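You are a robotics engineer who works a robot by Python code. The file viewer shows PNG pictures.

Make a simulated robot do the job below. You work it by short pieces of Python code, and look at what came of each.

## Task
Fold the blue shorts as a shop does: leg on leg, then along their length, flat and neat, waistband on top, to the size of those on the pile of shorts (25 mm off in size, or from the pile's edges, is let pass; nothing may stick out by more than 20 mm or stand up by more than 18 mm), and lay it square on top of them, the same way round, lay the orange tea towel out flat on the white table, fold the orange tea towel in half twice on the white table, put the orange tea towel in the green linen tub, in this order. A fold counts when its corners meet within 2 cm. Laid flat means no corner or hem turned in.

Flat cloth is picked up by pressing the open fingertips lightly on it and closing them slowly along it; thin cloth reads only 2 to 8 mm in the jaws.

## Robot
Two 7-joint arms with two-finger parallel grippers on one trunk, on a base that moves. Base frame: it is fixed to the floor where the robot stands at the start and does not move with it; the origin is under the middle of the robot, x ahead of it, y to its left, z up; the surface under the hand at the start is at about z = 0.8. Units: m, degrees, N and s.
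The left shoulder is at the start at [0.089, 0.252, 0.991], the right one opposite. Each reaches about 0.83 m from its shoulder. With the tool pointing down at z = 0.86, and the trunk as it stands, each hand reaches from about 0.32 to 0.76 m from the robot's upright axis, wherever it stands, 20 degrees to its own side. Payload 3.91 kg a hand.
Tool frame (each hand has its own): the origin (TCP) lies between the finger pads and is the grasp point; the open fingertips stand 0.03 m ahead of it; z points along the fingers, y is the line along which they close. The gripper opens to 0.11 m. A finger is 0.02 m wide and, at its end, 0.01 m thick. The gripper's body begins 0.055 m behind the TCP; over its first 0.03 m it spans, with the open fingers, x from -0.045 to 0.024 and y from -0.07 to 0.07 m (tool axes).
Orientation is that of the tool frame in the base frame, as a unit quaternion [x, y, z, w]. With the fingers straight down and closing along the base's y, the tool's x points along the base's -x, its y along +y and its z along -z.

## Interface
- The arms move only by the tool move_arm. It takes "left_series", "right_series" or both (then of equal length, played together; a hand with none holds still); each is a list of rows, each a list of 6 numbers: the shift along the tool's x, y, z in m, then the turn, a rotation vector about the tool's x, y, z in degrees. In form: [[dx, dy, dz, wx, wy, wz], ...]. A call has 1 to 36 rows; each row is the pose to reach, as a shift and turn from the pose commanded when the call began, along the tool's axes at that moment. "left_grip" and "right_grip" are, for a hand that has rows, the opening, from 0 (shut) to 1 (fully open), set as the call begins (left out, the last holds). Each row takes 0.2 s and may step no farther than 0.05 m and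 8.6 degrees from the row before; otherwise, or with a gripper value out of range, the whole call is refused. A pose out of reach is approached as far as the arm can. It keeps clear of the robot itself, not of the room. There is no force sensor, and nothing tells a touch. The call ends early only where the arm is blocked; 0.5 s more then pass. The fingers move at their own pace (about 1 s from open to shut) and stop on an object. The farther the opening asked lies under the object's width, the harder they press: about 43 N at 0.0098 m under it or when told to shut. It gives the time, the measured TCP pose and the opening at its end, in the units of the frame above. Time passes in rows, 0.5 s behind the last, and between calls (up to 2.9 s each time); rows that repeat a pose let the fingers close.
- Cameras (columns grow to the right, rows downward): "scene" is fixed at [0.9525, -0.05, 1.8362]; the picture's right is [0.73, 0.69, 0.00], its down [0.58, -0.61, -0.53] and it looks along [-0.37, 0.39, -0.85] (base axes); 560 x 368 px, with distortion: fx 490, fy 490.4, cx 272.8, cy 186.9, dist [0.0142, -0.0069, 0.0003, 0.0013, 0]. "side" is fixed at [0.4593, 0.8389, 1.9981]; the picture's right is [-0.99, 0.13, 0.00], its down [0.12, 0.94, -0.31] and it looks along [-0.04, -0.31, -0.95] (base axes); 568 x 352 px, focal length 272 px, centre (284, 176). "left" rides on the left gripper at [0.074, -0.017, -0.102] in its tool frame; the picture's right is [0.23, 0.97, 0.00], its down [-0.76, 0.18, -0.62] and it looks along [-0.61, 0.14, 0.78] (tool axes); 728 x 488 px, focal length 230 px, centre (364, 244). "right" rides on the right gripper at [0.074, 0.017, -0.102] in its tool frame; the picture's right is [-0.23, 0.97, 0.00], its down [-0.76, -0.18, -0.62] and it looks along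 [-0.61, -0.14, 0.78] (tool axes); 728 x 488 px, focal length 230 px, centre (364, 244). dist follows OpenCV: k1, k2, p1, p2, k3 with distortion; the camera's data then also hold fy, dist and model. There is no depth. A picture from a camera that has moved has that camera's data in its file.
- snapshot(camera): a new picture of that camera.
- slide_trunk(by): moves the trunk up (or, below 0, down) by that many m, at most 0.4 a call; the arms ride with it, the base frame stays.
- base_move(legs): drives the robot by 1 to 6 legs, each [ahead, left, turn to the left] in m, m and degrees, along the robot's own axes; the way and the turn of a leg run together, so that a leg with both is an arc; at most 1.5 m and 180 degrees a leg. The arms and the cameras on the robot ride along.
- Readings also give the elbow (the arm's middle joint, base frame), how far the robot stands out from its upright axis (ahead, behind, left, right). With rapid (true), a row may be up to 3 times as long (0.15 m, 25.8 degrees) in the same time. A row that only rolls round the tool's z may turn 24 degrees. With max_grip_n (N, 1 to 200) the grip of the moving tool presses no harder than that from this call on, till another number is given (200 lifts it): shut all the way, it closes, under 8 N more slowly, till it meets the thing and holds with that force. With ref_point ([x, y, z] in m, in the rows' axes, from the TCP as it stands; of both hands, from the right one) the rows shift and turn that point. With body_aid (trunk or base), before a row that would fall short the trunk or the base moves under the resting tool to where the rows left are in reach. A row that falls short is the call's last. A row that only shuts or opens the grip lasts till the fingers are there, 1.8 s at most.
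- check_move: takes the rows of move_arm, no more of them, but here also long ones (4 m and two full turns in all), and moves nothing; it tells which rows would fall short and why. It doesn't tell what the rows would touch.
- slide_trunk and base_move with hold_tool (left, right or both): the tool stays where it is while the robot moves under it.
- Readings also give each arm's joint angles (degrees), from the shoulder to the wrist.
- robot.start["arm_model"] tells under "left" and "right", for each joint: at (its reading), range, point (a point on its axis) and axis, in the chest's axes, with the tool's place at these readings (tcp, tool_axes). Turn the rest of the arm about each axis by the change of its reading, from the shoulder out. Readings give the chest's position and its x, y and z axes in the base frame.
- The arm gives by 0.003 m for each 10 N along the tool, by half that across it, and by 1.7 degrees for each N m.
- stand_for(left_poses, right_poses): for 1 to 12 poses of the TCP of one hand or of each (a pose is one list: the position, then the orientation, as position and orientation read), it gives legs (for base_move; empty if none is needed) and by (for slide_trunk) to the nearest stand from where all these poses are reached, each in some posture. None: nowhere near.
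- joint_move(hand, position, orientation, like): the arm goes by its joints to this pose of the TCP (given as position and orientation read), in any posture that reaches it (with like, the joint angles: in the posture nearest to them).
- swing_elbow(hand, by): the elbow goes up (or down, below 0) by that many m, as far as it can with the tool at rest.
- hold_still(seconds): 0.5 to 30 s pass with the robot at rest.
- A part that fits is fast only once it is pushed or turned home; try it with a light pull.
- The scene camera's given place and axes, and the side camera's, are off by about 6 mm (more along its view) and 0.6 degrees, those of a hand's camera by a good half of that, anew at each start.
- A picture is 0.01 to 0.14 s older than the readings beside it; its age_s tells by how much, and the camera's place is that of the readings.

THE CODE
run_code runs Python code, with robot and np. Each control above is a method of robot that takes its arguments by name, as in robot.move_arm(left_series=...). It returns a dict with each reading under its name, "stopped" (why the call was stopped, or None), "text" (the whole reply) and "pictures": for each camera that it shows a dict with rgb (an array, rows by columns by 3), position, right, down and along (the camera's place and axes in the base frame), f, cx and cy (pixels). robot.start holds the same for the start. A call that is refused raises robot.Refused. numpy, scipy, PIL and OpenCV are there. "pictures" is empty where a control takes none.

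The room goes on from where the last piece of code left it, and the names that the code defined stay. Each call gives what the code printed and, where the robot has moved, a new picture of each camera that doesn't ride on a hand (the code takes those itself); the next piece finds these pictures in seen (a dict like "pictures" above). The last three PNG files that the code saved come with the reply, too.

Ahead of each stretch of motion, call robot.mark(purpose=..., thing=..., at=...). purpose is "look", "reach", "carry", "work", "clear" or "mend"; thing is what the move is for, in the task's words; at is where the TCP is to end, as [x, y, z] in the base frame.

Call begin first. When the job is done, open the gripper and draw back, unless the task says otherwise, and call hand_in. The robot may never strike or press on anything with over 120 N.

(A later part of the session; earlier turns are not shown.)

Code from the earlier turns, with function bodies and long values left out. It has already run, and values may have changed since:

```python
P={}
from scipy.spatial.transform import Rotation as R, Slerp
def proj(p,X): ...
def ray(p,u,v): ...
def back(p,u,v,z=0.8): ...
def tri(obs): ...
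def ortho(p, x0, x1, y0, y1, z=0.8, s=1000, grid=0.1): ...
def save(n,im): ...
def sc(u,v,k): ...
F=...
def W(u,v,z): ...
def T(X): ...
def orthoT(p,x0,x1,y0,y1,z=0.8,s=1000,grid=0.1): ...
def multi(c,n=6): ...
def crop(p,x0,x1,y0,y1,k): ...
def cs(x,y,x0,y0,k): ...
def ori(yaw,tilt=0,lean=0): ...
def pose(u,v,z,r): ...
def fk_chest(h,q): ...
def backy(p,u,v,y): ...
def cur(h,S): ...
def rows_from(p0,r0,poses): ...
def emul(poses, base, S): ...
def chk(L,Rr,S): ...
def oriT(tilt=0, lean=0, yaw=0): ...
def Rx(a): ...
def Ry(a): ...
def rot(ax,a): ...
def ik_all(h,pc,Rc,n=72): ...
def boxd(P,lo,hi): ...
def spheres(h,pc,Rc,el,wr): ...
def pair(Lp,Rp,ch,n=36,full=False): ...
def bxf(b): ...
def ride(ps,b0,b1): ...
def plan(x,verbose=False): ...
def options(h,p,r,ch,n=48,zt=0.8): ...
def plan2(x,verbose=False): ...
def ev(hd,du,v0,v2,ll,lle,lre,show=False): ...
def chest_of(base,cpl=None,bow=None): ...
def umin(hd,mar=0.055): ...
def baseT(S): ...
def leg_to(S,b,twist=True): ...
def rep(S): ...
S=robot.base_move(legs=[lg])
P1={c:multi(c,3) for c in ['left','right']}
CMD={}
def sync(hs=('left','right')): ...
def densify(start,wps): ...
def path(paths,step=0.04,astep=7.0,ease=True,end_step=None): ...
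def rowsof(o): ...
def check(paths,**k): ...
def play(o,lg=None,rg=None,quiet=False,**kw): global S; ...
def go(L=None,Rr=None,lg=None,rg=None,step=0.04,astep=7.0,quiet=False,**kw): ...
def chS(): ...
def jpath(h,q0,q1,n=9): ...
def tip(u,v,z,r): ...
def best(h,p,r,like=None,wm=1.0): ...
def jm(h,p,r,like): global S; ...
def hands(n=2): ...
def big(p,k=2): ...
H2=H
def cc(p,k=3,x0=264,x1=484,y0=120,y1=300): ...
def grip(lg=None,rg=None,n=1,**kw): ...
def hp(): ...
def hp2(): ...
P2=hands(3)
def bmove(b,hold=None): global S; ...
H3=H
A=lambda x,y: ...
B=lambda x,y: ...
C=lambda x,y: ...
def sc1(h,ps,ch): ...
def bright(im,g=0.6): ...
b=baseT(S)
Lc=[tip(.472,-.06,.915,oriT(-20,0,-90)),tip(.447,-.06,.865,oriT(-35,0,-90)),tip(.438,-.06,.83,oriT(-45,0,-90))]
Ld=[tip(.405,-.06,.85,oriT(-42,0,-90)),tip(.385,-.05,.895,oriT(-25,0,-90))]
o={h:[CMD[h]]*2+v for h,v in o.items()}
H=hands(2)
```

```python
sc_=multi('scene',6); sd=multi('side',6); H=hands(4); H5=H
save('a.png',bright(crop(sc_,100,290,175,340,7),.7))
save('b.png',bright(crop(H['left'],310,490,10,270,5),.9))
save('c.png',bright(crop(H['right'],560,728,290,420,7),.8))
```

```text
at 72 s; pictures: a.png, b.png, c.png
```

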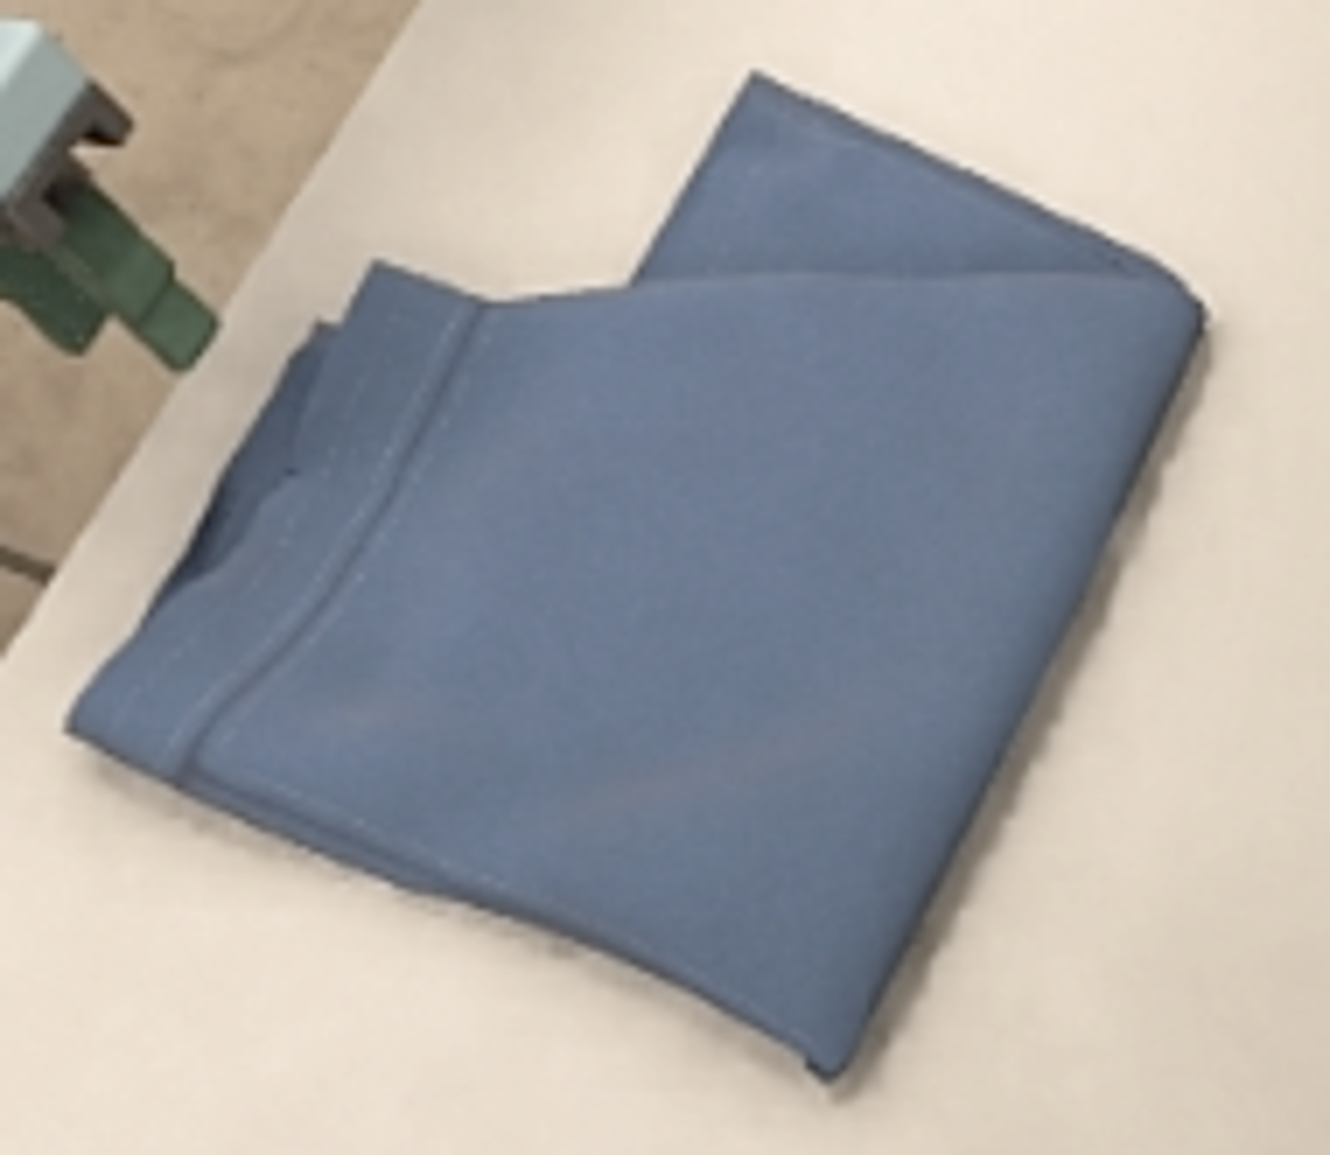

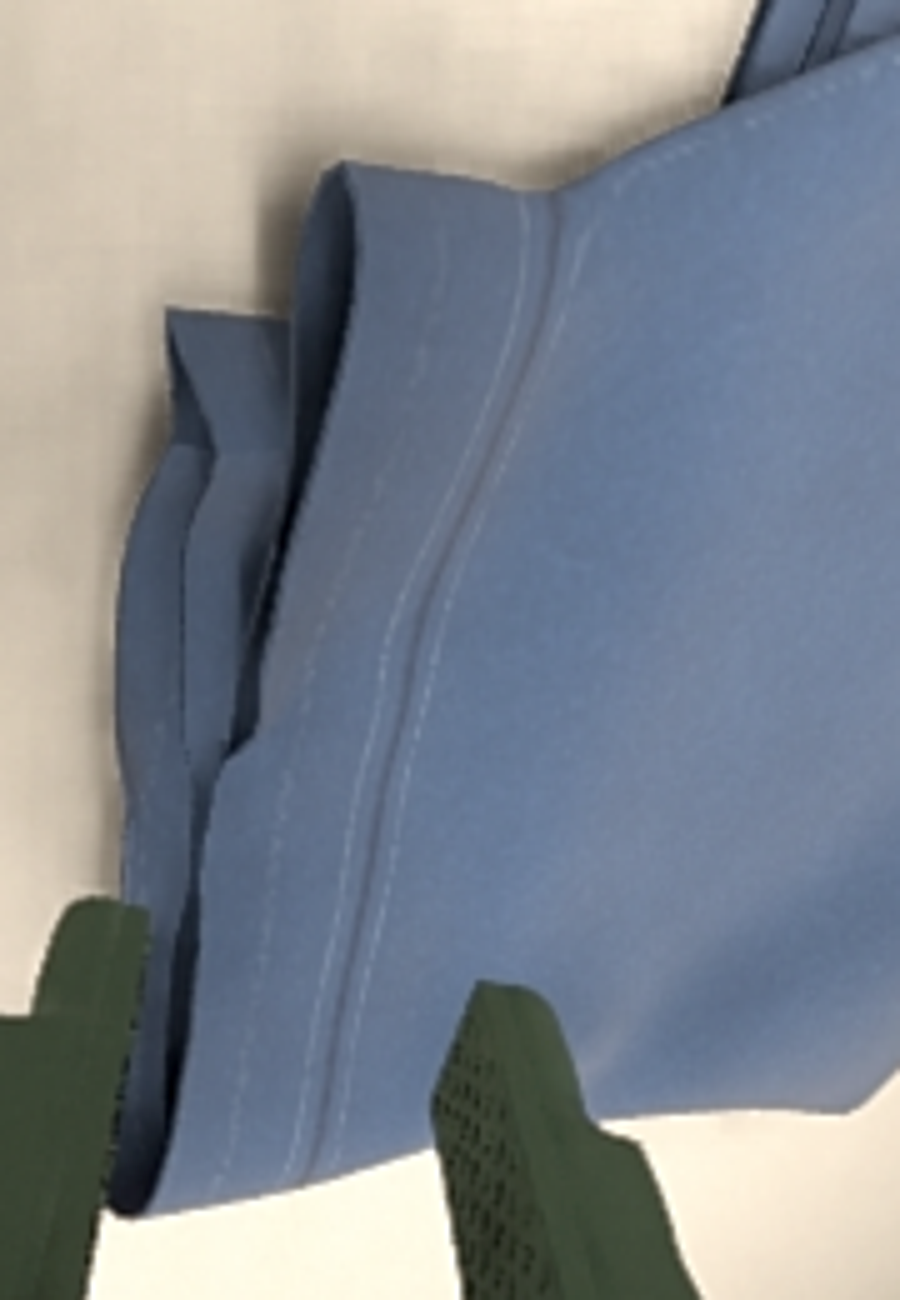

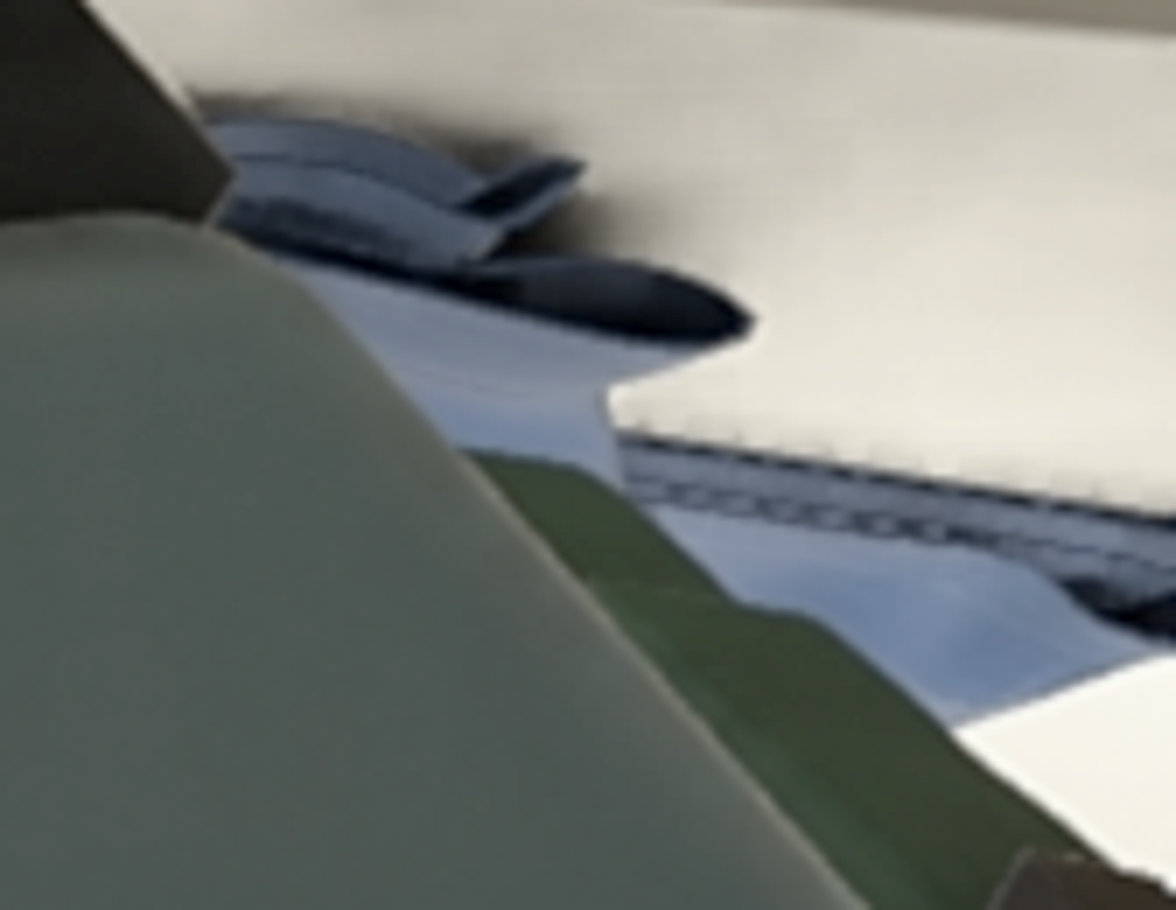

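```python
from scipy.optimize import least_squares
OBS=[] # (point name, cam type, picture id, picture, uv)
def ob(n,c,pid,p,uv): OBS.append((n,c,pid,p,np.array(uv,float)))
for k,o in F.items():
    for c,uv in o.items(): ob(k,c,'P',P[c],uv)
def oo(n,c,pid,p,u,v,z=.803): ob(n,c,pid,p,proj(p,W(u,v,z)))
f=lambda x,y:(1.1-y/1100,0.4-x/1100)
oo('crotch','left','P1',P1['left'],*f(606,498));oo('hemR_out','left','P1',P1['left'],*f(960,712));oo('notchL','left','P1',P1['left'],*f(287,497));oo('notchR','left','P1',P1['left'],*f(922,497))
oo('seam','left','P1',P1['left'],*f(608,242));oo('seam','right','P1',P1['right'],*f(604,245));ob('seam','side','P',P['side'],sc(549,409,3));ob('seam','scene','P',P['scene'],sc(960,1097,3))
oo('crotch','right','P1',P1['right'],*f(605,495));oo('hemR_out','right','P1',P1['right'],*f(955,699));oo('notchR','right','P1',P1['right'],*f(917,493))
oo('hemR_out','right','H2',H2['right'],.4657,-.4677);ob('hemR_out','side','P',P['side'],sc(696,168,3))
ob('seam','left','H2',H2['left'],(638,182));ob('crotch','right','H2',H2['right'],(1402-728,249))
for n,o in {'grey hem':[A(52,123),B(101,161),C(94,307)],'hem low':[A(30,164),B(55,230),C(89,338)],'hem up':[A(53,236),B(93,323),C(118,384)],'waist out':[A(176,508),B(291,653),C(269,581)]}.items():
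    for pid,x in zip(['P2','H2','P1'],o): ob('p'+n,'right',pid,x[0],x[1:])
ob('pws','right','P2',P2['right'],A(512,770)[1:]);ob('pws','side','P',P['side'],cs(68,206,150,10,9));oo('pws','left','P1',P1['left'],*f(1356,380));ob('pws','left','P',P['left'],cs(25,1262-585,0,190,7))
ob('phem low','side','P',P['side'],cs(585,98,150,10,9));ob('phem low','right','P',P['right'],cs(872-765,360,155,255,9))
for n,c,a,b_ in [('w1','left',cs(548,612,260,30,4),cs(1222-720,280,310,265,8)),('w2','left',cs(622,495,260,30,4),cs(1085-720,218,310,265,8)),('w3','right',cs(1262-800,133,290,90,4),cs(279,115,170,170,8))]:
    ob(n,c,'H3',H3[c],a); ob(n,'scene','P',P['scene'],b_)
for n,s_,l_,r_ in [('top corner',(377,260),(345,162),(757,320)),('low corner',(320,322),(166,308),(585,160)),('band seam',(480,302),(558,192),(610,392)),('dent',(295,472),(240,750),None),('tube',(68,728),(128,1218),None),('crease R',(830,1082),(850,1112),None)]:
    ob(n,'scene','P',P['scene'],cs(*s_,100,175,7)); 
    if n!='crease R': ob(n,'left','H5',H5['left'],cs(*l_,310,10,5))
    if r_: ob(n,'right','H5',H5['right'],cs(*r_,560,290,7))
OBS=[o for o in OBS if o[0]!='crease R']
ZK={'hemL_out':.8025,'hemL_in':.8025,'hemR_in':.8025,'hemR_out':.8025,'crotch':.8025,'notchL':.8025,'notchR':.8025,'seam':.803,'tFL':.8,'tBL':.8,'tBR':.8,'w3':.8025}
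def corr(p,d,e=None):
    M=np.array([p['right'],p['down'],p['along']]).T; q=dict(p)
    M2=M@R.from_rotvec(d[3:]).as_matrix(); pos=np.array(p['position'])+M@d[:3]
    if e is not None: pos=pos+e[:3]; M2=R.from_rotvec(e[3:]).as_matrix()@M2
    q.update(position=pos,right=M2[:,0],down=M2[:,1],along=M2[:,2]); return q
cams=['scene','side','left','right']
def bundle():
    global CAL,PTS
    names=sorted({o[0] for o in OBS}); pics=sorted({(o[1],o[2]) for o in OBS if o[1] in('left','right')})
    X0=np.array([tri([(o[3],*o[4]) for o in OBS if o[0]==n])[0] for n in names])
    def res(x):
        D=x[:24].reshape(4,6);E=x[24:24+6*len(pics)].reshape(-1,6);X=x[24+6*len(pics):].reshape(-1,3); r=[]
        for n,c,pid,p,uv in OBS:
            e=E[pics.index((c,pid))] if c in('left','right') else None
            r+=list((proj(corr(p,D[cams.index(c)],e),X[names.index(n)])-uv)/0.6)
        for i in range(4):
            k=1 if i<2 else .6; r+=list(D[i,:3]/(k*np.array([.005,.005,.008])))+list(D[i,3:]/(k*np.radians(.5)))
        r+=list((E[:,:3]/.002).ravel())+list((E[:,3:]/np.radians(.25)).ravel())
        r+=[(X[names.index(n),2]-z)/.001 for n,z in ZK.items()]
        return np.array(r)
    s=least_squares(res,np.r_[np.zeros(24+6*len(pics)),X0.ravel()],loss='soft_l1',x_scale=1e-2)
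    CAL=dict(zip(cams,s.x[:24].reshape(4,6))); PTS=dict(zip(names,s.x[24+6*len(pics):].reshape(-1,3)))
    for c in cams: print(c,(CAL[c][:3]*1000).round(1),np.degrees(CAL[c][3:]).round(2))
    print('rms px',np.sqrt((s.fun[:2*len(OBS)]**2).mean())*.6)
    for n in names: print(n,T(PTS[n]).round(4))
bundle()
```

```text
scene [ 2.5  1.  -0.8] [ 0.22  0.42 -0.44]
side [-1.  -0.4 -0.9] [-0.12 -0.05 -0.04]
left [-1.6 -5.4  8.2] [-0.28  0.06 -0.35]
right [ 1.2 -1.  -1.5] [-0.38  0.04  0.2 ]
rms px 0.3293597998475754
band seam [0.4425 0.036  0.814 ]
crotch [ 0.6527 -0.1474  0.8023]
dent [ 0.4107 -0.0487  0.8151]
hemL_in [ 0.4641 -0.1139  0.8023]
hemL_out [0.4638 0.1669 0.804 ]
hemR_in [ 0.4648 -0.1824  0.8022]
hemR_out [ 0.4655 -0.4657  0.8034]
low corner [0.3892 0.0102 0.804 ]
notchL [0.6519 0.1373 0.8023]
notchR [ 0.6557 -0.4321  0.8022]
pgrey hem [ 0.4409 -0.724   0.7937]
phem low [ 0.4485 -0.7223  0.8117]
phem up [ 0.4678 -0.7356  0.8141]
pwaist out [ 0.5708 -0.7991  0.8178]
pws [ 0.7596 -0.7897  0.8217]
seam [ 0.8819 -0.1464  0.8034]
tBL [1.0478 0.7774 0.8   ]
tBR [ 1.045  -0.9044  0.7998]
tFL [0.3557 0.7749 0.7999]
top corner [0.4034 0.0309 0.8221]
tube [ 0.4024 -0.1515  0.8259]
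w1 [0.9442 0.0267 0.809 ]
w2 [0.9044 0.0295 0.8073]
w3 [0.4725 0.158  0.8024]
waistL [0.9404 0.0455 0.8092]
at 72 s; pictures: none, as the robot has not moved
```

```python
def cal(c,p): return corr(p,CAL[c])
def pairpose(c,z,ang,sep=.17,lean=8,tilt=0):
    # c: (u,v) of the middle between the hands; ang: turn from the pick-up direction
    d=np.array([-np.sin(np.radians(ang)),np.cos(np.radians(ang))])*sep/2
    return tip(c[0]+d[0],c[1]+d[1],z,oriT(tilt,lean,ang-90)),tip(c[0]-d[0],c[1]-d[1],z,oriT(tilt,-lean,ang-90))
print([T(x[1].apply([0,0,1])).round(2) for x in pairpose((.64,-.02),.8,0)])
for CHx in [(0.0612,1.0676,32.6),(0.047,1.14,27.5)]:
    CH=CHx; res=[]
    for hd in [-24,-10,0,10]:
        for u0 in [-.05,0,.05,.1,.15]:
            for v0 in [-.15,-.08,0,.08,.15]:
                ch=chest_of((u0,v0,hd)); s=[pair(*pairpose((.64,-.02),.8,0),ch),pair(*pairpose((.56,-.02),1.08,0),ch)]
                res.append((round(min(s),3),hd,u0,v0,np.round(s,3)))
    res.sort(key=lambda x:-x[0]); print(CH); [print(x) for x in res[:5]]
    res=[]
    for hd in [20,30,40,50,60,70]:
        for du in [0,.05,.1]:
            for v0 in np.arange(-1.25,-.75,.05):
                ch=chest_of((umin(hd)-du,v0,hd)); s=[pair(*pairpose((.615,-.84),1.09,93),ch),pair(*pairpose((.607,-.555),.83,93),ch)]
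                res.append((round(min(s),3),hd,round(umin(hd)-du,3),round(v0,2),np.round(s,3)))
    res.sort(key=lambda x:-x[0]); [print(x) for x in res[:8]]
CH=(0.0612,1.0676,32.6)
```

```text
[array([ 0.  , -0.14, -0.99]), array([-0.  ,  0.14, -0.99])]
(0.0612, 1.0676, 32.6)
(np.float64(0.057), -10, 0.1, 0.08, array([0.069, 0.057]))
(np.float64(0.056), -10, 0.1, 0, array([0.069, 0.056]))
(np.float64(0.055), 10, 0.05, -0.15, array([0.069, 0.055]))
(np.float64(0.054), -10, 0.15, 0, array([0.069, 0.054]))
(np.float64(0.053), -10, 0, 0.08, array([0.069, 0.053]))
(np.float64(0.022), 30, np.float64(0.184), np.float64(-0.9), array([0.022, 0.025]))
(np.float64(0.021), 20, np.float64(0.158), np.float64(-0.8), array([0.021, 0.053]))
(np.float64(0.017), 30, np.float64(0.134), np.float64(-0.85), array([0.017, 0.046]))
(np.float64(0.016), 40, np.float64(0.163), np.float64(-0.9), array([0.016, 0.069]))
(np.float64(0.009), 40, np.float64(0.163), np.float64(-0.95), array([0.035, 0.009]))
(np.float64(0.002), 50, np.float64(0.146), np.float64(-0.95), array([0.002, 0.069]))
(np.float64(0.001), 20, np.float64(0.208), np.float64(-0.85), array([0.001, 0.023]))
(np.float64(0.001), 30, np.float64(0.184), np.float64(-0.85), array([0.001, 0.069]))
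(0.047, 1.14, 27.5)
(np.float64(0.069), -24, 0.1, 0.08, array([0.069, 0.069]))
(np.float64(0.069), -24, 0.1, 0.15, array([0.069, 0.069]))
(np.float64(0.069), -24, 0.15, 0.15, array([0.069, 0.069]))
(np.float64(0.069), -10, 0.05, 0, array([0.069, 0.069]))
(np.float64(0.069), -10, 0.05, 0.08, array([0.069, 0.069]))
(np.float64(0.028), 30, np.float64(0.157), np.float64(-0.85), array([0.028, 0.04 ]))
(np.float64(0.018), 40, np.float64(0.184), np.float64(-0.9), array([0.018, 0.069]))
(np.float64(0.016), 30, np.float64(0.207), np.float64(-0.9), array([0.017, 0.016]))
(np.float64(0.015), 20, np.float64(0.184), np.float64(-0.8), array([0.015, 0.05 ]))
(np.float64(0.015), 50, np.float64(0.163), np.float64(-0.95), array([0.015, 0.064]))
(np.float64(0.013), 40, np.float64(0.134), np.float64(-0.9), array([0.013, 0.022]))
(np.float64(0.005), 30, np.float64(0.207), np.float64(-0.85), array([0.005, 0.069]))
(np.float64(0.003), 40, np.float64(0.184), np.float64(-0.85), array([0.003, 0.069]))
at 72 s; pictures: none, as the robot has not moved
```

```python
for CHx in [(0.0612,1.0676,32.6),(0.047,1.14,27.5)]:
    CH=CHx; res=[]
    for hd in [20,30,40,50]:
        for du in [0,.04,.08]:
            for v0 in np.arange(-1.1,-.75,.04):
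              for t0 in [15,30]:
                ch=chest_of((umin(hd)-du,v0,hd)); s=[pair(*pairpose((.615,-.82),1.08,93,tilt=t0),ch),pair(*pairpose((.61,-.70),.96,93,tilt=t0/3),ch),pair(*pairpose((.607,-.555),.83,93,tilt=-12),ch)]
                res.append((round(min(s),3),hd,round(umin(hd)-du,3),round(v0,2),t0,np.round(s,3)))
    res.sort(key=lambda x:-x[0]); print(CH);[print(x) for x in res[:8]]
    x=res[0]; ch=chest_of((x[2],x[3],x[1])); print(pair(*pairpose((.615,-.82),1.08,93,tilt=x[4]),ch,72,True)); print(pair(*pairpose((.607,-.555),.83,93,tilt=-12),ch,72,True))
CH=(0.0612,1.0676,32.6)
```

```text
(0.0612, 1.0676, 32.6)
(np.float64(0.024), 50, np.float64(0.146), np.float64(-0.94), 15, array([0.024, 0.053, 0.069]))
(np.float64(0.019), 20, np.float64(0.208), np.float64(-0.86), 15, array([0.019, 0.02 , 0.028]))
(np.float64(0.019), 30, np.float64(0.184), np.float64(-0.94), 15, array([0.019, 0.063, 0.031]))
(np.float64(0.018), 20, np.float64(0.168), np.float64(-0.86), 15, array([0.018, 0.057, 0.042]))
(np.float64(0.018), 40, np.float64(0.163), np.float64(-0.86), 15, array([0.018, 0.061, 0.069]))
(np.float64(0.018), 40, np.float64(0.163), np.float64(-0.82), 15, array([0.018, 0.038, 0.069]))
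(np.float64(0.017), 20, np.float64(0.128), np.float64(-0.82), 15, array([0.017, 0.062, 0.055]))
(np.float64(0.017), 30, np.float64(0.184), np.float64(-0.9), 15, array([0.017, 0.069, 0.069]))
(np.float64(0.02393162057467265), array([148., -15., -73.,  74., 115., -89.,  50.]), array([  -0.,  138.,   44.,   89.,  133., -108.,   79.]), array([ 0.27, -0.58,  1.2 ]), array([ 0.65, -1.06,  1.26]))
(np.float64(0.06879803717850463), array([117.,   4., -85.,  88.,  70., -94.,  34.]), array([105.,  26., -59.,  70.,  75., -94.,  84.]), array([ 0.22, -0.47,  1.02]), array([ 0.68, -0.89,  0.98]))
(0.047, 1.14, 27.5)
(np.float64(0.046), 40, np.float64(0.184), np.float64(-0.94), 15, array([0.046, 0.069, 0.069]))
(np.float64(0.043), 20, np.float64(0.154), np.float64(-0.82), 15, array([0.043, 0.069, 0.055]))
(np.float64(0.042), 50, np.float64(0.163), np.float64(-0.94), 15, array([0.042, 0.069, 0.069]))
(np.float64(0.04), 30, np.float64(0.167), np.float64(-0.9), 15, array([0.05 , 0.069, 0.04 ]))
(np.float64(0.04), 30, np.float64(0.127), np.float64(-0.86), 15, array([0.04 , 0.069, 0.05 ]))
(np.float64(0.039), 30, np.float64(0.167), np.float64(-0.86), 15, array([0.039, 0.069, 0.069]))
(np.float64(0.039), 30, np.float64(0.127), np.float64(-0.82), 15, array([0.039, 0.069, 0.069]))
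(np.float64(0.039), 40, np.float64(0.144), np.float64(-0.94), 15, array([0.044, 0.069, 0.039]))
(np.float64(0.04602318478247753), array([ 117.,   -5.,  -62.,  100.,   93., -101.,   69.]), array([ 156.,   33., -120.,   90.,  128., -101.,   85.]), array([ 0.36, -0.54,  1.14]), array([ 0.68, -1.06,  1.3 ]))
(np.float64(0.06879803717850466), array([101.,  23., -86., 104.,  61., -93.,  42.]), array([ 90.,   0., -43.,  51.,  50., -94.,  71.]), array([ 0.24, -0.43,  1.04]), array([ 0.62, -0.88,  1.  ]))
at 72 s; pictures: none, as the robot has not moved
```

```python
robot.mark(purpose='reach',thing='blue shorts: folded packet',at=list(W(.64,-.02,.83)))
S=robot.slide_trunk(by=0.08); sync(); rep(S)
def updCH():
    global CH
    c,Rch=chS(); x,y,h=S['robot x, y, heading']; l=R.from_euler('z',-h,degrees=True).apply(c-[x,y,0])
    CH=(round(l[0],4),round(l[2],4),round(np.degrees(np.arcsin(-Rch[2,0])),1)); print('CH',CH,'umin',umin(0),umin(30))
updCH()
res=[]
for hd in [-10,0,10,20]:
    for u0 in [0,.05,.1,.15]:
        for v0 in [-.25,-.2,-.15,-.08,0,.08]:
            ch=chest_of((u0,v0,hd)); s=[pair(*pairpose((.64,-.02),.8,0),ch),pair(*pairpose((.58,-.02),1.1,0),ch)]
            res.append((round(min(s),3),hd,u0,v0,np.round(s,3)))
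res.sort(key=lambda x:-x[0]); [print(x) for x in res[:25]]
res=[]
for hd in [25,30,35,40,45]:
    for du in [0,.04]:
        for v0 in np.arange(-1.0,-.78,.03):
          for t0 in [0,10]:
            ch=chest_of((umin(hd)-du,v0,hd)); s=[pair(*pairpose((.615,-.82),1.09,93,tilt=t0),ch),pair(*pairpose((.607,-.555),.83,93,tilt=-8),ch)]
            res.append((round(min(s),3),hd,round(umin(hd)-du,3),round(v0,2),t0,np.round(s,3)))
res.sort(key=lambda x:-x[0]); [print(x) for x in res[:8]]
```

```text
t 73.8 stopped None base [ -0.166  -0.084 -24.5  ]
left [ 0.3729 -0.05    1.0013] z-ax [ 0.42 -0.   -0.91] y-ax [ 0.91 -0.    0.42] w 0.0389 q [97.5, 50.5, -61.2, 126.8, 62.3, -109.7, -1.4] el [0.3  0.24 1.08]
right [ 0.1791 -0.2768  1.0187] z-ax [ 0.03 -0.26 -0.97] y-ax [-0.09  0.96 -0.26] w 0.0000 q [122.4, 12.8, -84.5, 112.7, -87.4, 108.0, -110.4] el [ 0.07 -0.52  1.18]
 chest 1.1487
CH (np.float64(0.0488), np.float64(1.1487), np.float64(26.5)) umin 0.287967360555563 0.2041775047778922
(np.float64(0.069), -10, 0.05, 0, array([0.069, 0.069]))
(np.float64(0.069), -10, 0.05, 0.08, array([0.069, 0.069]))
(np.float64(0.069), -10, 0.1, 0, array([0.069, 0.069]))
(np.float64(0.069), -10, 0.1, 0.08, array([0.069, 0.069]))
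(np.float64(0.069), -10, 0.15, -0.08, array([0.069, 0.069]))
(np.float64(0.069), -10, 0.15, 0, array([0.069, 0.069]))
(np.float64(0.069), -10, 0.15, 0.08, array([0.069, 0.069]))
(np.float64(0.069), 0, 0, 0, array([0.069, 0.069]))
(np.float64(0.069), 0, 0.05, -0.15, array([0.069, 0.069]))
(np.float64(0.069), 0, 0.05, -0.08, array([0.069, 0.069]))
(np.float64(0.069), 0, 0.05, 0, array([0.069, 0.069]))
(np.float64(0.069), 0, 0.05, 0.08, array([0.069, 0.069]))
(np.float64(0.069), 0, 0.1, -0.08, array([0.069, 0.069]))
(np.float64(0.069), 0, 0.1, 0, array([0.069, 0.069]))
(np.float64(0.069), 0, 0.1, 0.08, array([0.069, 0.069]))
(np.float64(0.069), 0, 0.15, -0.08, array([0.069, 0.069]))
(np.float64(0.069), 0, 0.15, 0, array([0.069, 0.069]))
(np.float64(0.069), 0, 0.15, 0.08, array([0.069, 0.069]))
(np.float64(0.069), 10, 0.05, -0.2, array([0.069, 0.069]))
(np.float64(0.069), 10, 0.05, -0.15, array([0.069, 0.069]))
(np.float64(0.069), 10, 0.05, -0.08, array([0.069, 0.069]))
(np.float64(0.069), 10, 0.05, 0, array([0.069, 0.069]))
(np.float64(0.069), 10, 0.1, -0.25, array([0.069, 0.069]))
(np.float64(0.069), 10, 0.1, -0.2, array([0.069, 0.069]))
(np.float64(0.069), 10, 0.1, -0.15, array([0.069, 0.069]))
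(np.float64(0.047), 40, np.float64(0.181), np.float64(-0.94), 10, array([0.047, 0.059]))
(np.float64(0.046), 30, np.float64(0.164), np.float64(-0.88), 10, array([0.046, 0.047]))
(np.float64(0.046), 35, np.float64(0.152), np.float64(-0.88), 10, array([0.046, 0.069]))
(np.float64(0.043), 45, np.float64(0.17), np.float64(-0.97), 0, array([0.044, 0.043]))
(np.float64(0.043), 45, np.float64(0.17), np.float64(-0.97), 10, array([0.051, 0.043]))
(np.float64(0.042), 40, np.float64(0.181), np.float64(-0.94), 0, array([0.042, 0.059]))
(np.float64(0.042), 40, np.float64(0.141), np.float64(-0.91), 10, array([0.042, 0.062]))
(np.float64(0.038), 45, np.float64(0.17), np.float64(-0.94), 0, array([0.038, 0.069]))
at 74 s; pictures: scene, side
```

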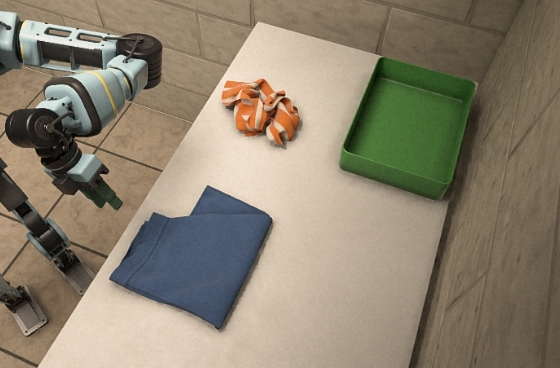

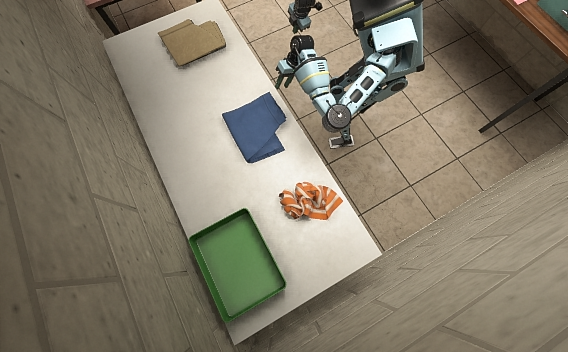

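```python
pr=cal('right',H5['right']); 
print('white leg',T(back(pr,1030-728,141,0)).round(3),'pink leg',T(back(pr,962-728,147,0)).round(3))
print('pink top corner',[T(back(pr,785-728,228,z)).round(3) for z in (.7,.75,.8)])
sc2=cal('scene',multi('scene',3)); sd2=cal('side',multi('side',3))
save('a.png',np.hstack([crop(sc2,0,120,150,350,5),crop(sd2,300,420,0,200,5)]))
x,y,h=S['robot x, y, heading']
def inrob(X): return R.from_euler('z',-h,degrees=True).apply(X-[x,y,0]).round(3)
for uv in [(48,321),(27,336),(95,281)]: print(uv,inrob(back(sc2,*uv,0.02)))
for uv in [(330,149),(354,145)]: print(uv,inrob(back(sd2,*uv,0.02)))
```

```text
white leg [ 0.398 -0.86   0.   ] pink leg [ 0.405 -1.269  0.   ]
pink top corner [array([ 0.42 , -1.456,  0.7  ]), array([ 0.372, -1.273,  0.75 ]), array([ 0.324, -1.09 ,  0.8  ])]
(48, 321) [ 0.107 -0.065  0.02 ]
(27, 336) [ 0.104 -0.148  0.02 ]
(95, 281) [0.092 0.147 0.02 ]
(330, 149) [0.103 0.171 0.02 ]
(354, 145) [-0.092  0.151  0.02 ]
at 74 s; pictures: a.png
```

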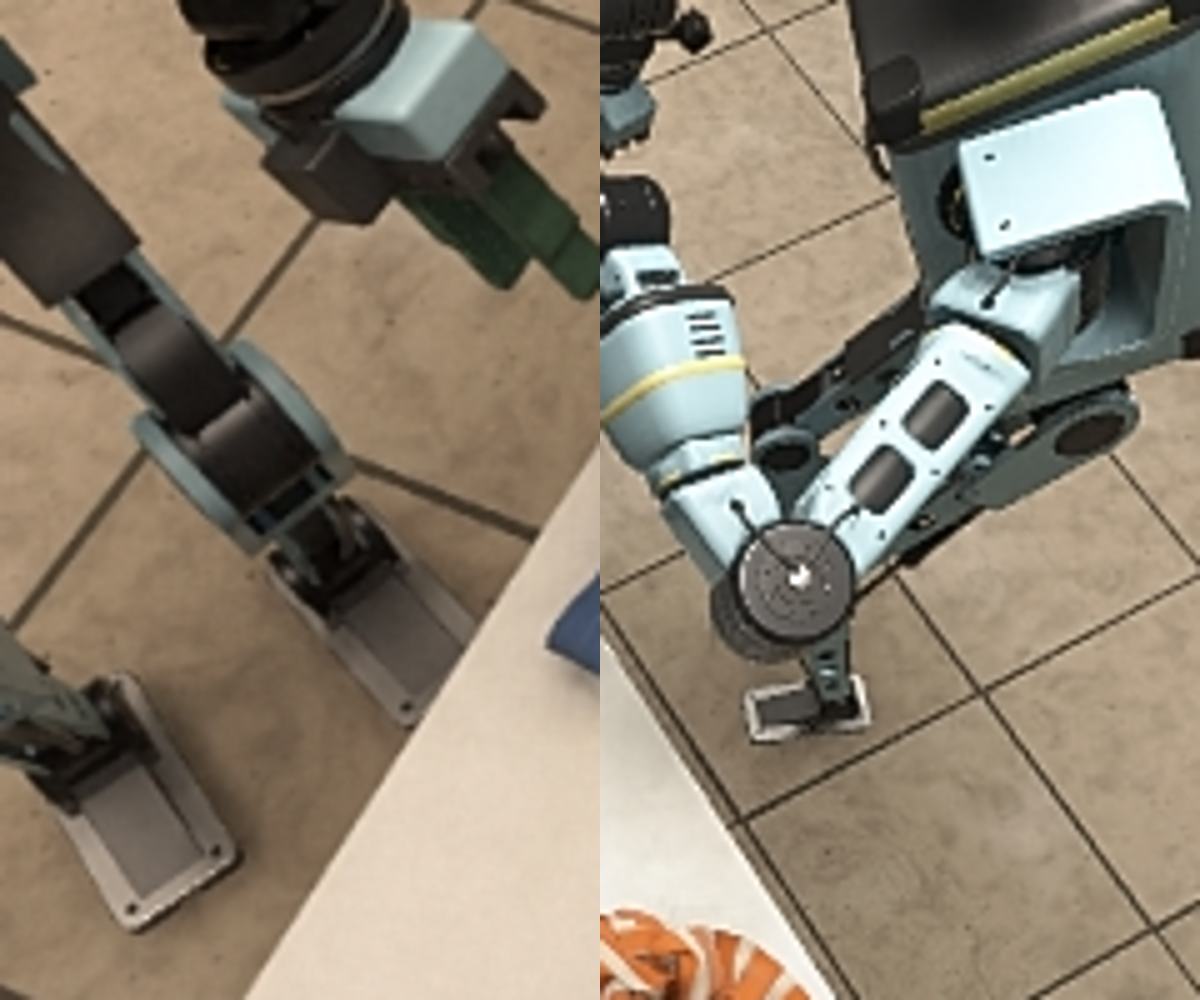

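```python
for b in [(.13,-.87,35),(.135,-.9,37),(.14,-.85,33)]:
    ch=chest_of(b); print(b,[round(pair(*pp,ch),3) for pp in [pairpose((.615,-.82),1.09,93,tilt=8),pairpose((.61,-.69),.96,93,tilt=0),pairpose((.607,-.555),.83,93,tilt=-8)]])
bmove((.08,-.09,6))
Lp,Rp=pairpose((.638,-.02),.875,-1.5)
Lm,Rm=pairpose((.60,0.0),.93,-1.5,sep=.23)
check({'left':[Lm,Lp],'right':[(Rm[0],oriT(0,-6,-62)),Rp]})
```

```text
(0.13, -0.87, 35) [np.float64(0.039), np.float64(0.069), np.float64(0.065)]
(0.135, -0.9, 37) [np.float64(0.042), np.float64(0.069), np.float64(0.043)]
(0.14, -0.85, 33) [np.float64(0.04), np.float64(0.069), np.float64(0.069)]
t 75.8 stopped None base [ 0.078 -0.092  6.   ]
left [0.5236 0.2096 1.0024] z-ax [ 0.36  0.21 -0.91] y-ax [0.78 0.45 0.42] w 0.0389 q [97.6, 50.5, -61.3, 126.9, 62.3, -109.7, -1.3] el [0.31 0.43 1.08]
right [ 0.4706 -0.0839  1.02  ] z-ax [ 0.16 -0.21 -0.97] y-ax [-0.57  0.78 -0.26] w 0.0000 q [122.5, 12.8, -84.6, 112.8, -87.3, 107.9, -110.4] el [ 0.5  -0.35  1.18]
 chest 1.1491
20 every row is in reach
at 76 s; pictures: scene, side
```

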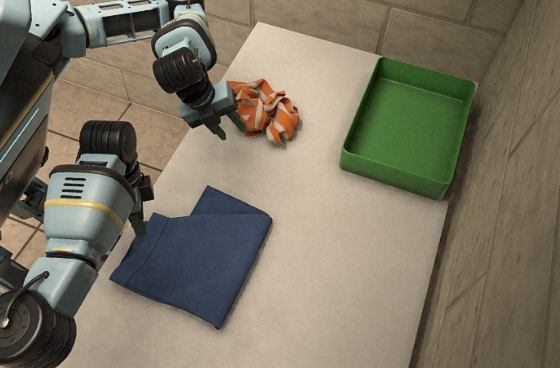

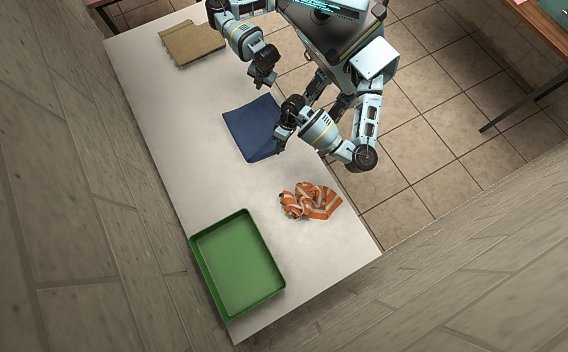

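```python
L_=[tip(.585,.14,.93,oriT(-12,5,-76)),Lp]; R_=[tip(.56,-.105,.945,oriT(6,-4,-32)),Rp]
check({'left':L_,'right':R_})
go(L_,R_,lg=.6,rg=.6,astep=8.2)
H=hands(3); H6=H
save('a.png',bright(np.hstack([H['left']['rgb'],H['right']['rgb']]),.8))
save('b.png',bright(np.hstack([orthoT(cal(c,H[c]),0.52,0.72,-0.2,0.18,z=.81,s=2000,grid=.02) for c in ['left','right']]),.8))
```

```text
20 every row is in reach
t 80.2 stopped None base [ 0.083 -0.093  5.9  ]
left [0.6412 0.0695 0.9038] z-ax [-0.   -0.14 -0.99] y-ax [ 1.   -0.02  0.  ] w 0.0659 q [97.9, 22.2, -68.6, 79.4, 76.0, -94.3, -44.5] el [0.41 0.3  1.05]
right [ 0.6363 -0.1086  0.9045] z-ax [ 0.    0.14 -0.99] y-ax [ 1.   -0.03 -0.  ] w 0.0660 q [116.3, 23.4, -97.7, 85.8, -86.7, 74.7, -20.7] el [ 0.5  -0.41  1.13]
left joints allow a turn about the tool's z of: [120.0, -220.0] | right joints allow a turn about the tool's z of: [190.0, -150.0] chest 1.1485
err mm {'left': array([ 0.9,  0.4, -0.9]), 'right': array([ 0.6,  0.6, -0.2])} 17 rows
at 80 s; pictures: scene, side, a.png, b.png
```

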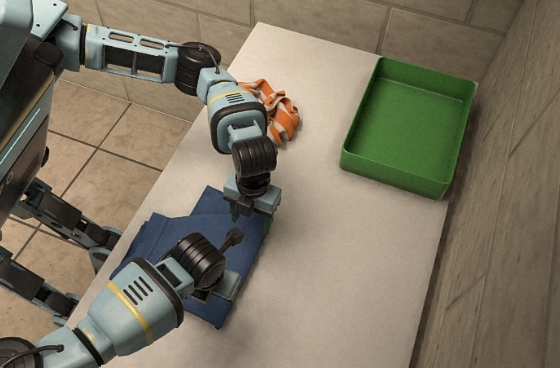

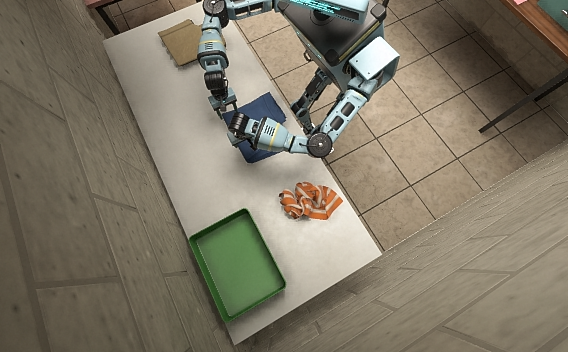

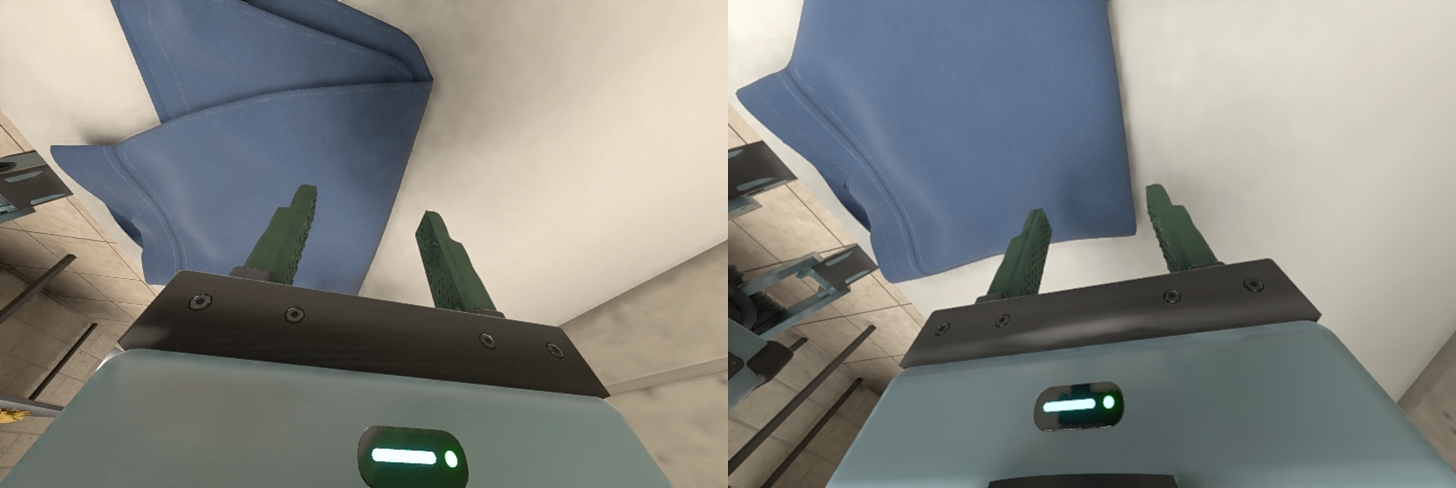

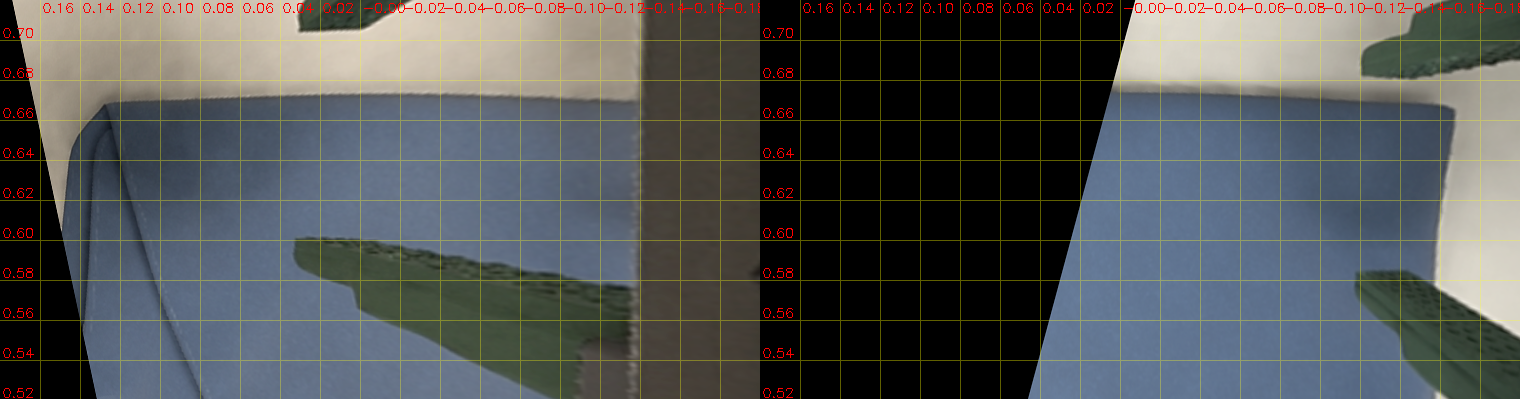

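```python
rL=oriT(6,8,-91); rR=oriT(6,-8,-91)
go([tip(.641,.068,.83,rL),tip(.641,.068,.8047,rL)],[tip(.638,-.102,.83,rR),tip(.638,-.102,.8052,rR)],step=.02)
ims=[hp()]
for g in [.35,0]:
    grip(g,g,max_grip_n=20); ims.append(hp()); print(S['time'],S['left_grip_width'],S['right_grip_width'],[(T(cur(h,S)[0]-CMD[h][0])*1000).round(1) for h in CMD])
save('a.png',bright(np.vstack(ims),.8))
H=hands(2); save('b.png',bright(np.hstack([H['left']['rgb'],H['right']['rgb']]),.8))
```

```text
t 81.5 stopped None base [ 0.083 -0.093  5.9  ]
left [0.6447 0.0717 0.8354] z-ax [-0.1  -0.14 -0.98] y-ax [ 0.99 -0.02 -0.1 ] w 0.0659 q [94.0, 18.3, -71.8, 67.8, 76.5, -90.9, -50.6] el [0.41 0.27 1.03]
right [ 0.6415 -0.1063  0.837 ] z-ax [-0.1   0.14 -0.98] y-ax [ 0.99 -0.02 -0.11] w 0.0658 q [109.6, 19.1, -100.1, 74.6, -83.6, 72.3, -28.5] el [ 0.5  -0.38  1.1 ]
left joints allow a turn about the tool's z of: [120.0, -230.0] | right joints allow a turn about the tool's z of: [200.0, -140.0] chest 1.1499
err mm {'left': array([ 0.6, -0.4,  1.2]), 'right': array([ 0.4, -0.1,  2.3])} 5 rows
83.8 0.0377 0.0383 [array([ 1.1, -0.5,  2. ]), array([-0.8,  0.9,  3.4])]
86.3 0.012 0.0175 [array([ 0.8, -1.4,  3.5]), array([-0.8,  0.9,  5. ])]
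at 86 s; pictures: scene, side, a.png, b.png
```

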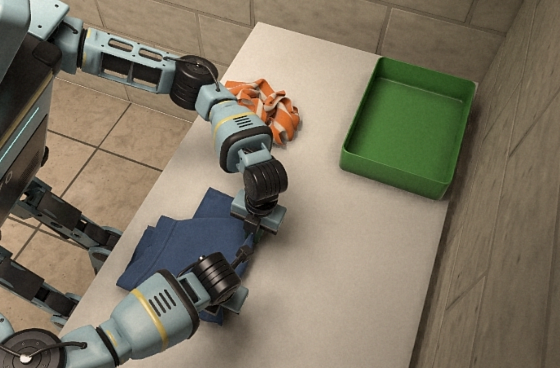

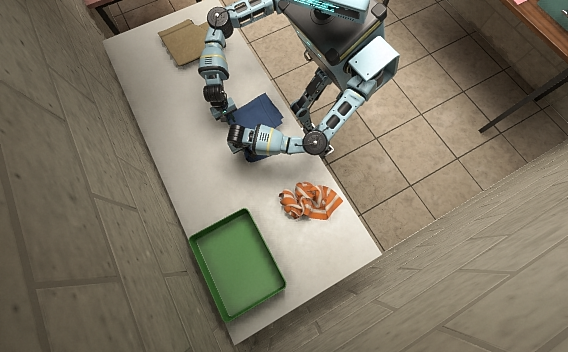

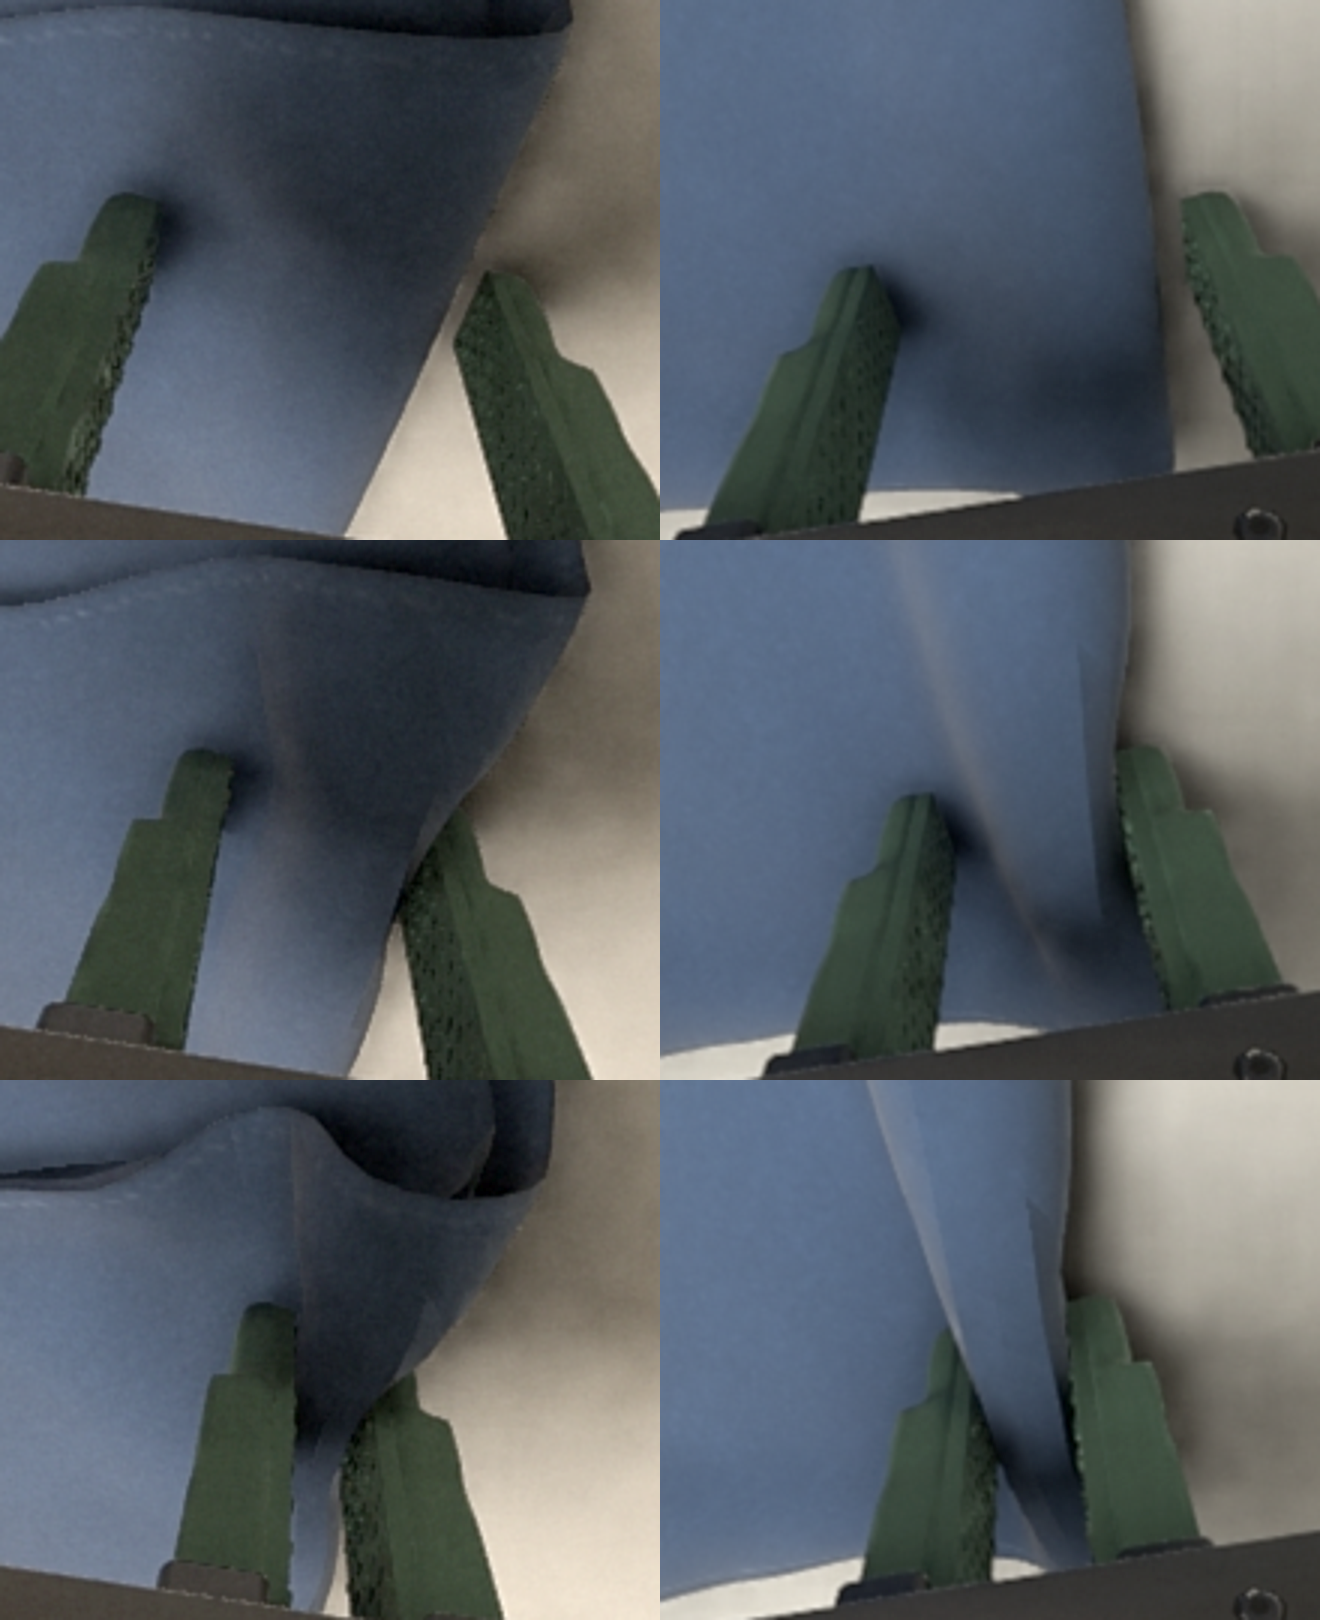

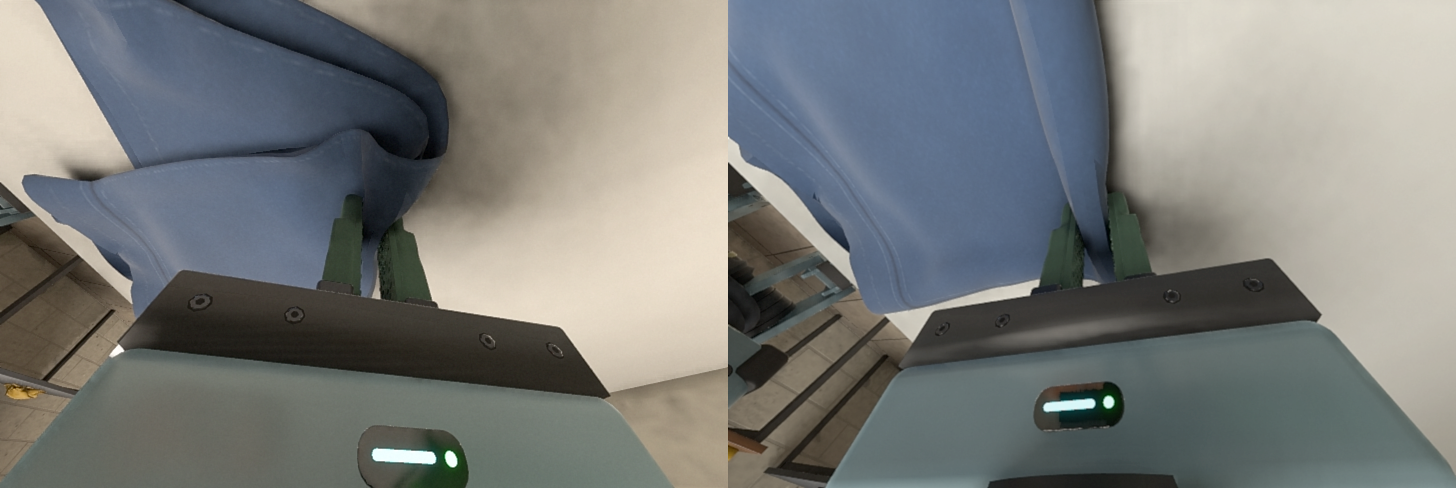

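```python
def pp(seq): 
    x=[pairpose(*a[:3],**(a[3] if len(a)>3 else {})) for a in seq]; return [a[0] for a in x],[a[1] for a in x]
L_,R_=pp([((.632,-.017),.85,-1,dict(tilt=4)),((.585,-.017),.96,-1),((.55,-.017),1.085,-1)])
check({'left':L_,'right':R_})
robot.mark(purpose='carry',thing='blue shorts: onto the pile of shorts',at=list(W(.6,-.57,.865)))
go(L_,R_,step=.035)
H=hands(1); save('b.png',bright(np.hstack([H['left']['rgb'],H['right']['rgb']]),.8))
save('a.png',bright(np.hstack([crop(multi('scene',2),90,330,110,350,3),crop(multi('side',2),190,310,60,180,6)]),.7))
```

```text
9 every row is in reach
t 88.8 stopped None base [ 0.083 -0.093  5.9  ]
left [0.5522 0.0713 1.1144] z-ax [-0.   -0.15 -0.99] y-ax [ 1.   -0.02 -0.  ] w 0.0084 q [124.8, 30.9, -72.8, 97.1, 104.2, -102.7, -26.8] el [0.4  0.34 1.19]
right [ 0.5488 -0.1057  1.1141] z-ax [-0.    0.14 -0.99] y-ax [ 1.   -0.02 -0.  ] w 0.0138 q [136.6, 26.4, -87.2, 99.4, -68.8, 90.4, -8.2] el [ 0.47 -0.43  1.25]
left joints allow a turn about the tool's z of: [140.0, -220.0] | right joints allow a turn about the tool's z of: [200.0, -160.0] chest 1.1483
err mm {'left': array([ 0.6, -0.9, -0.3]), 'right': array([ 0.3,  0.5, -0.6])} 10 rows
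at 90 s; pictures: scene, side, b.png, a.png
```

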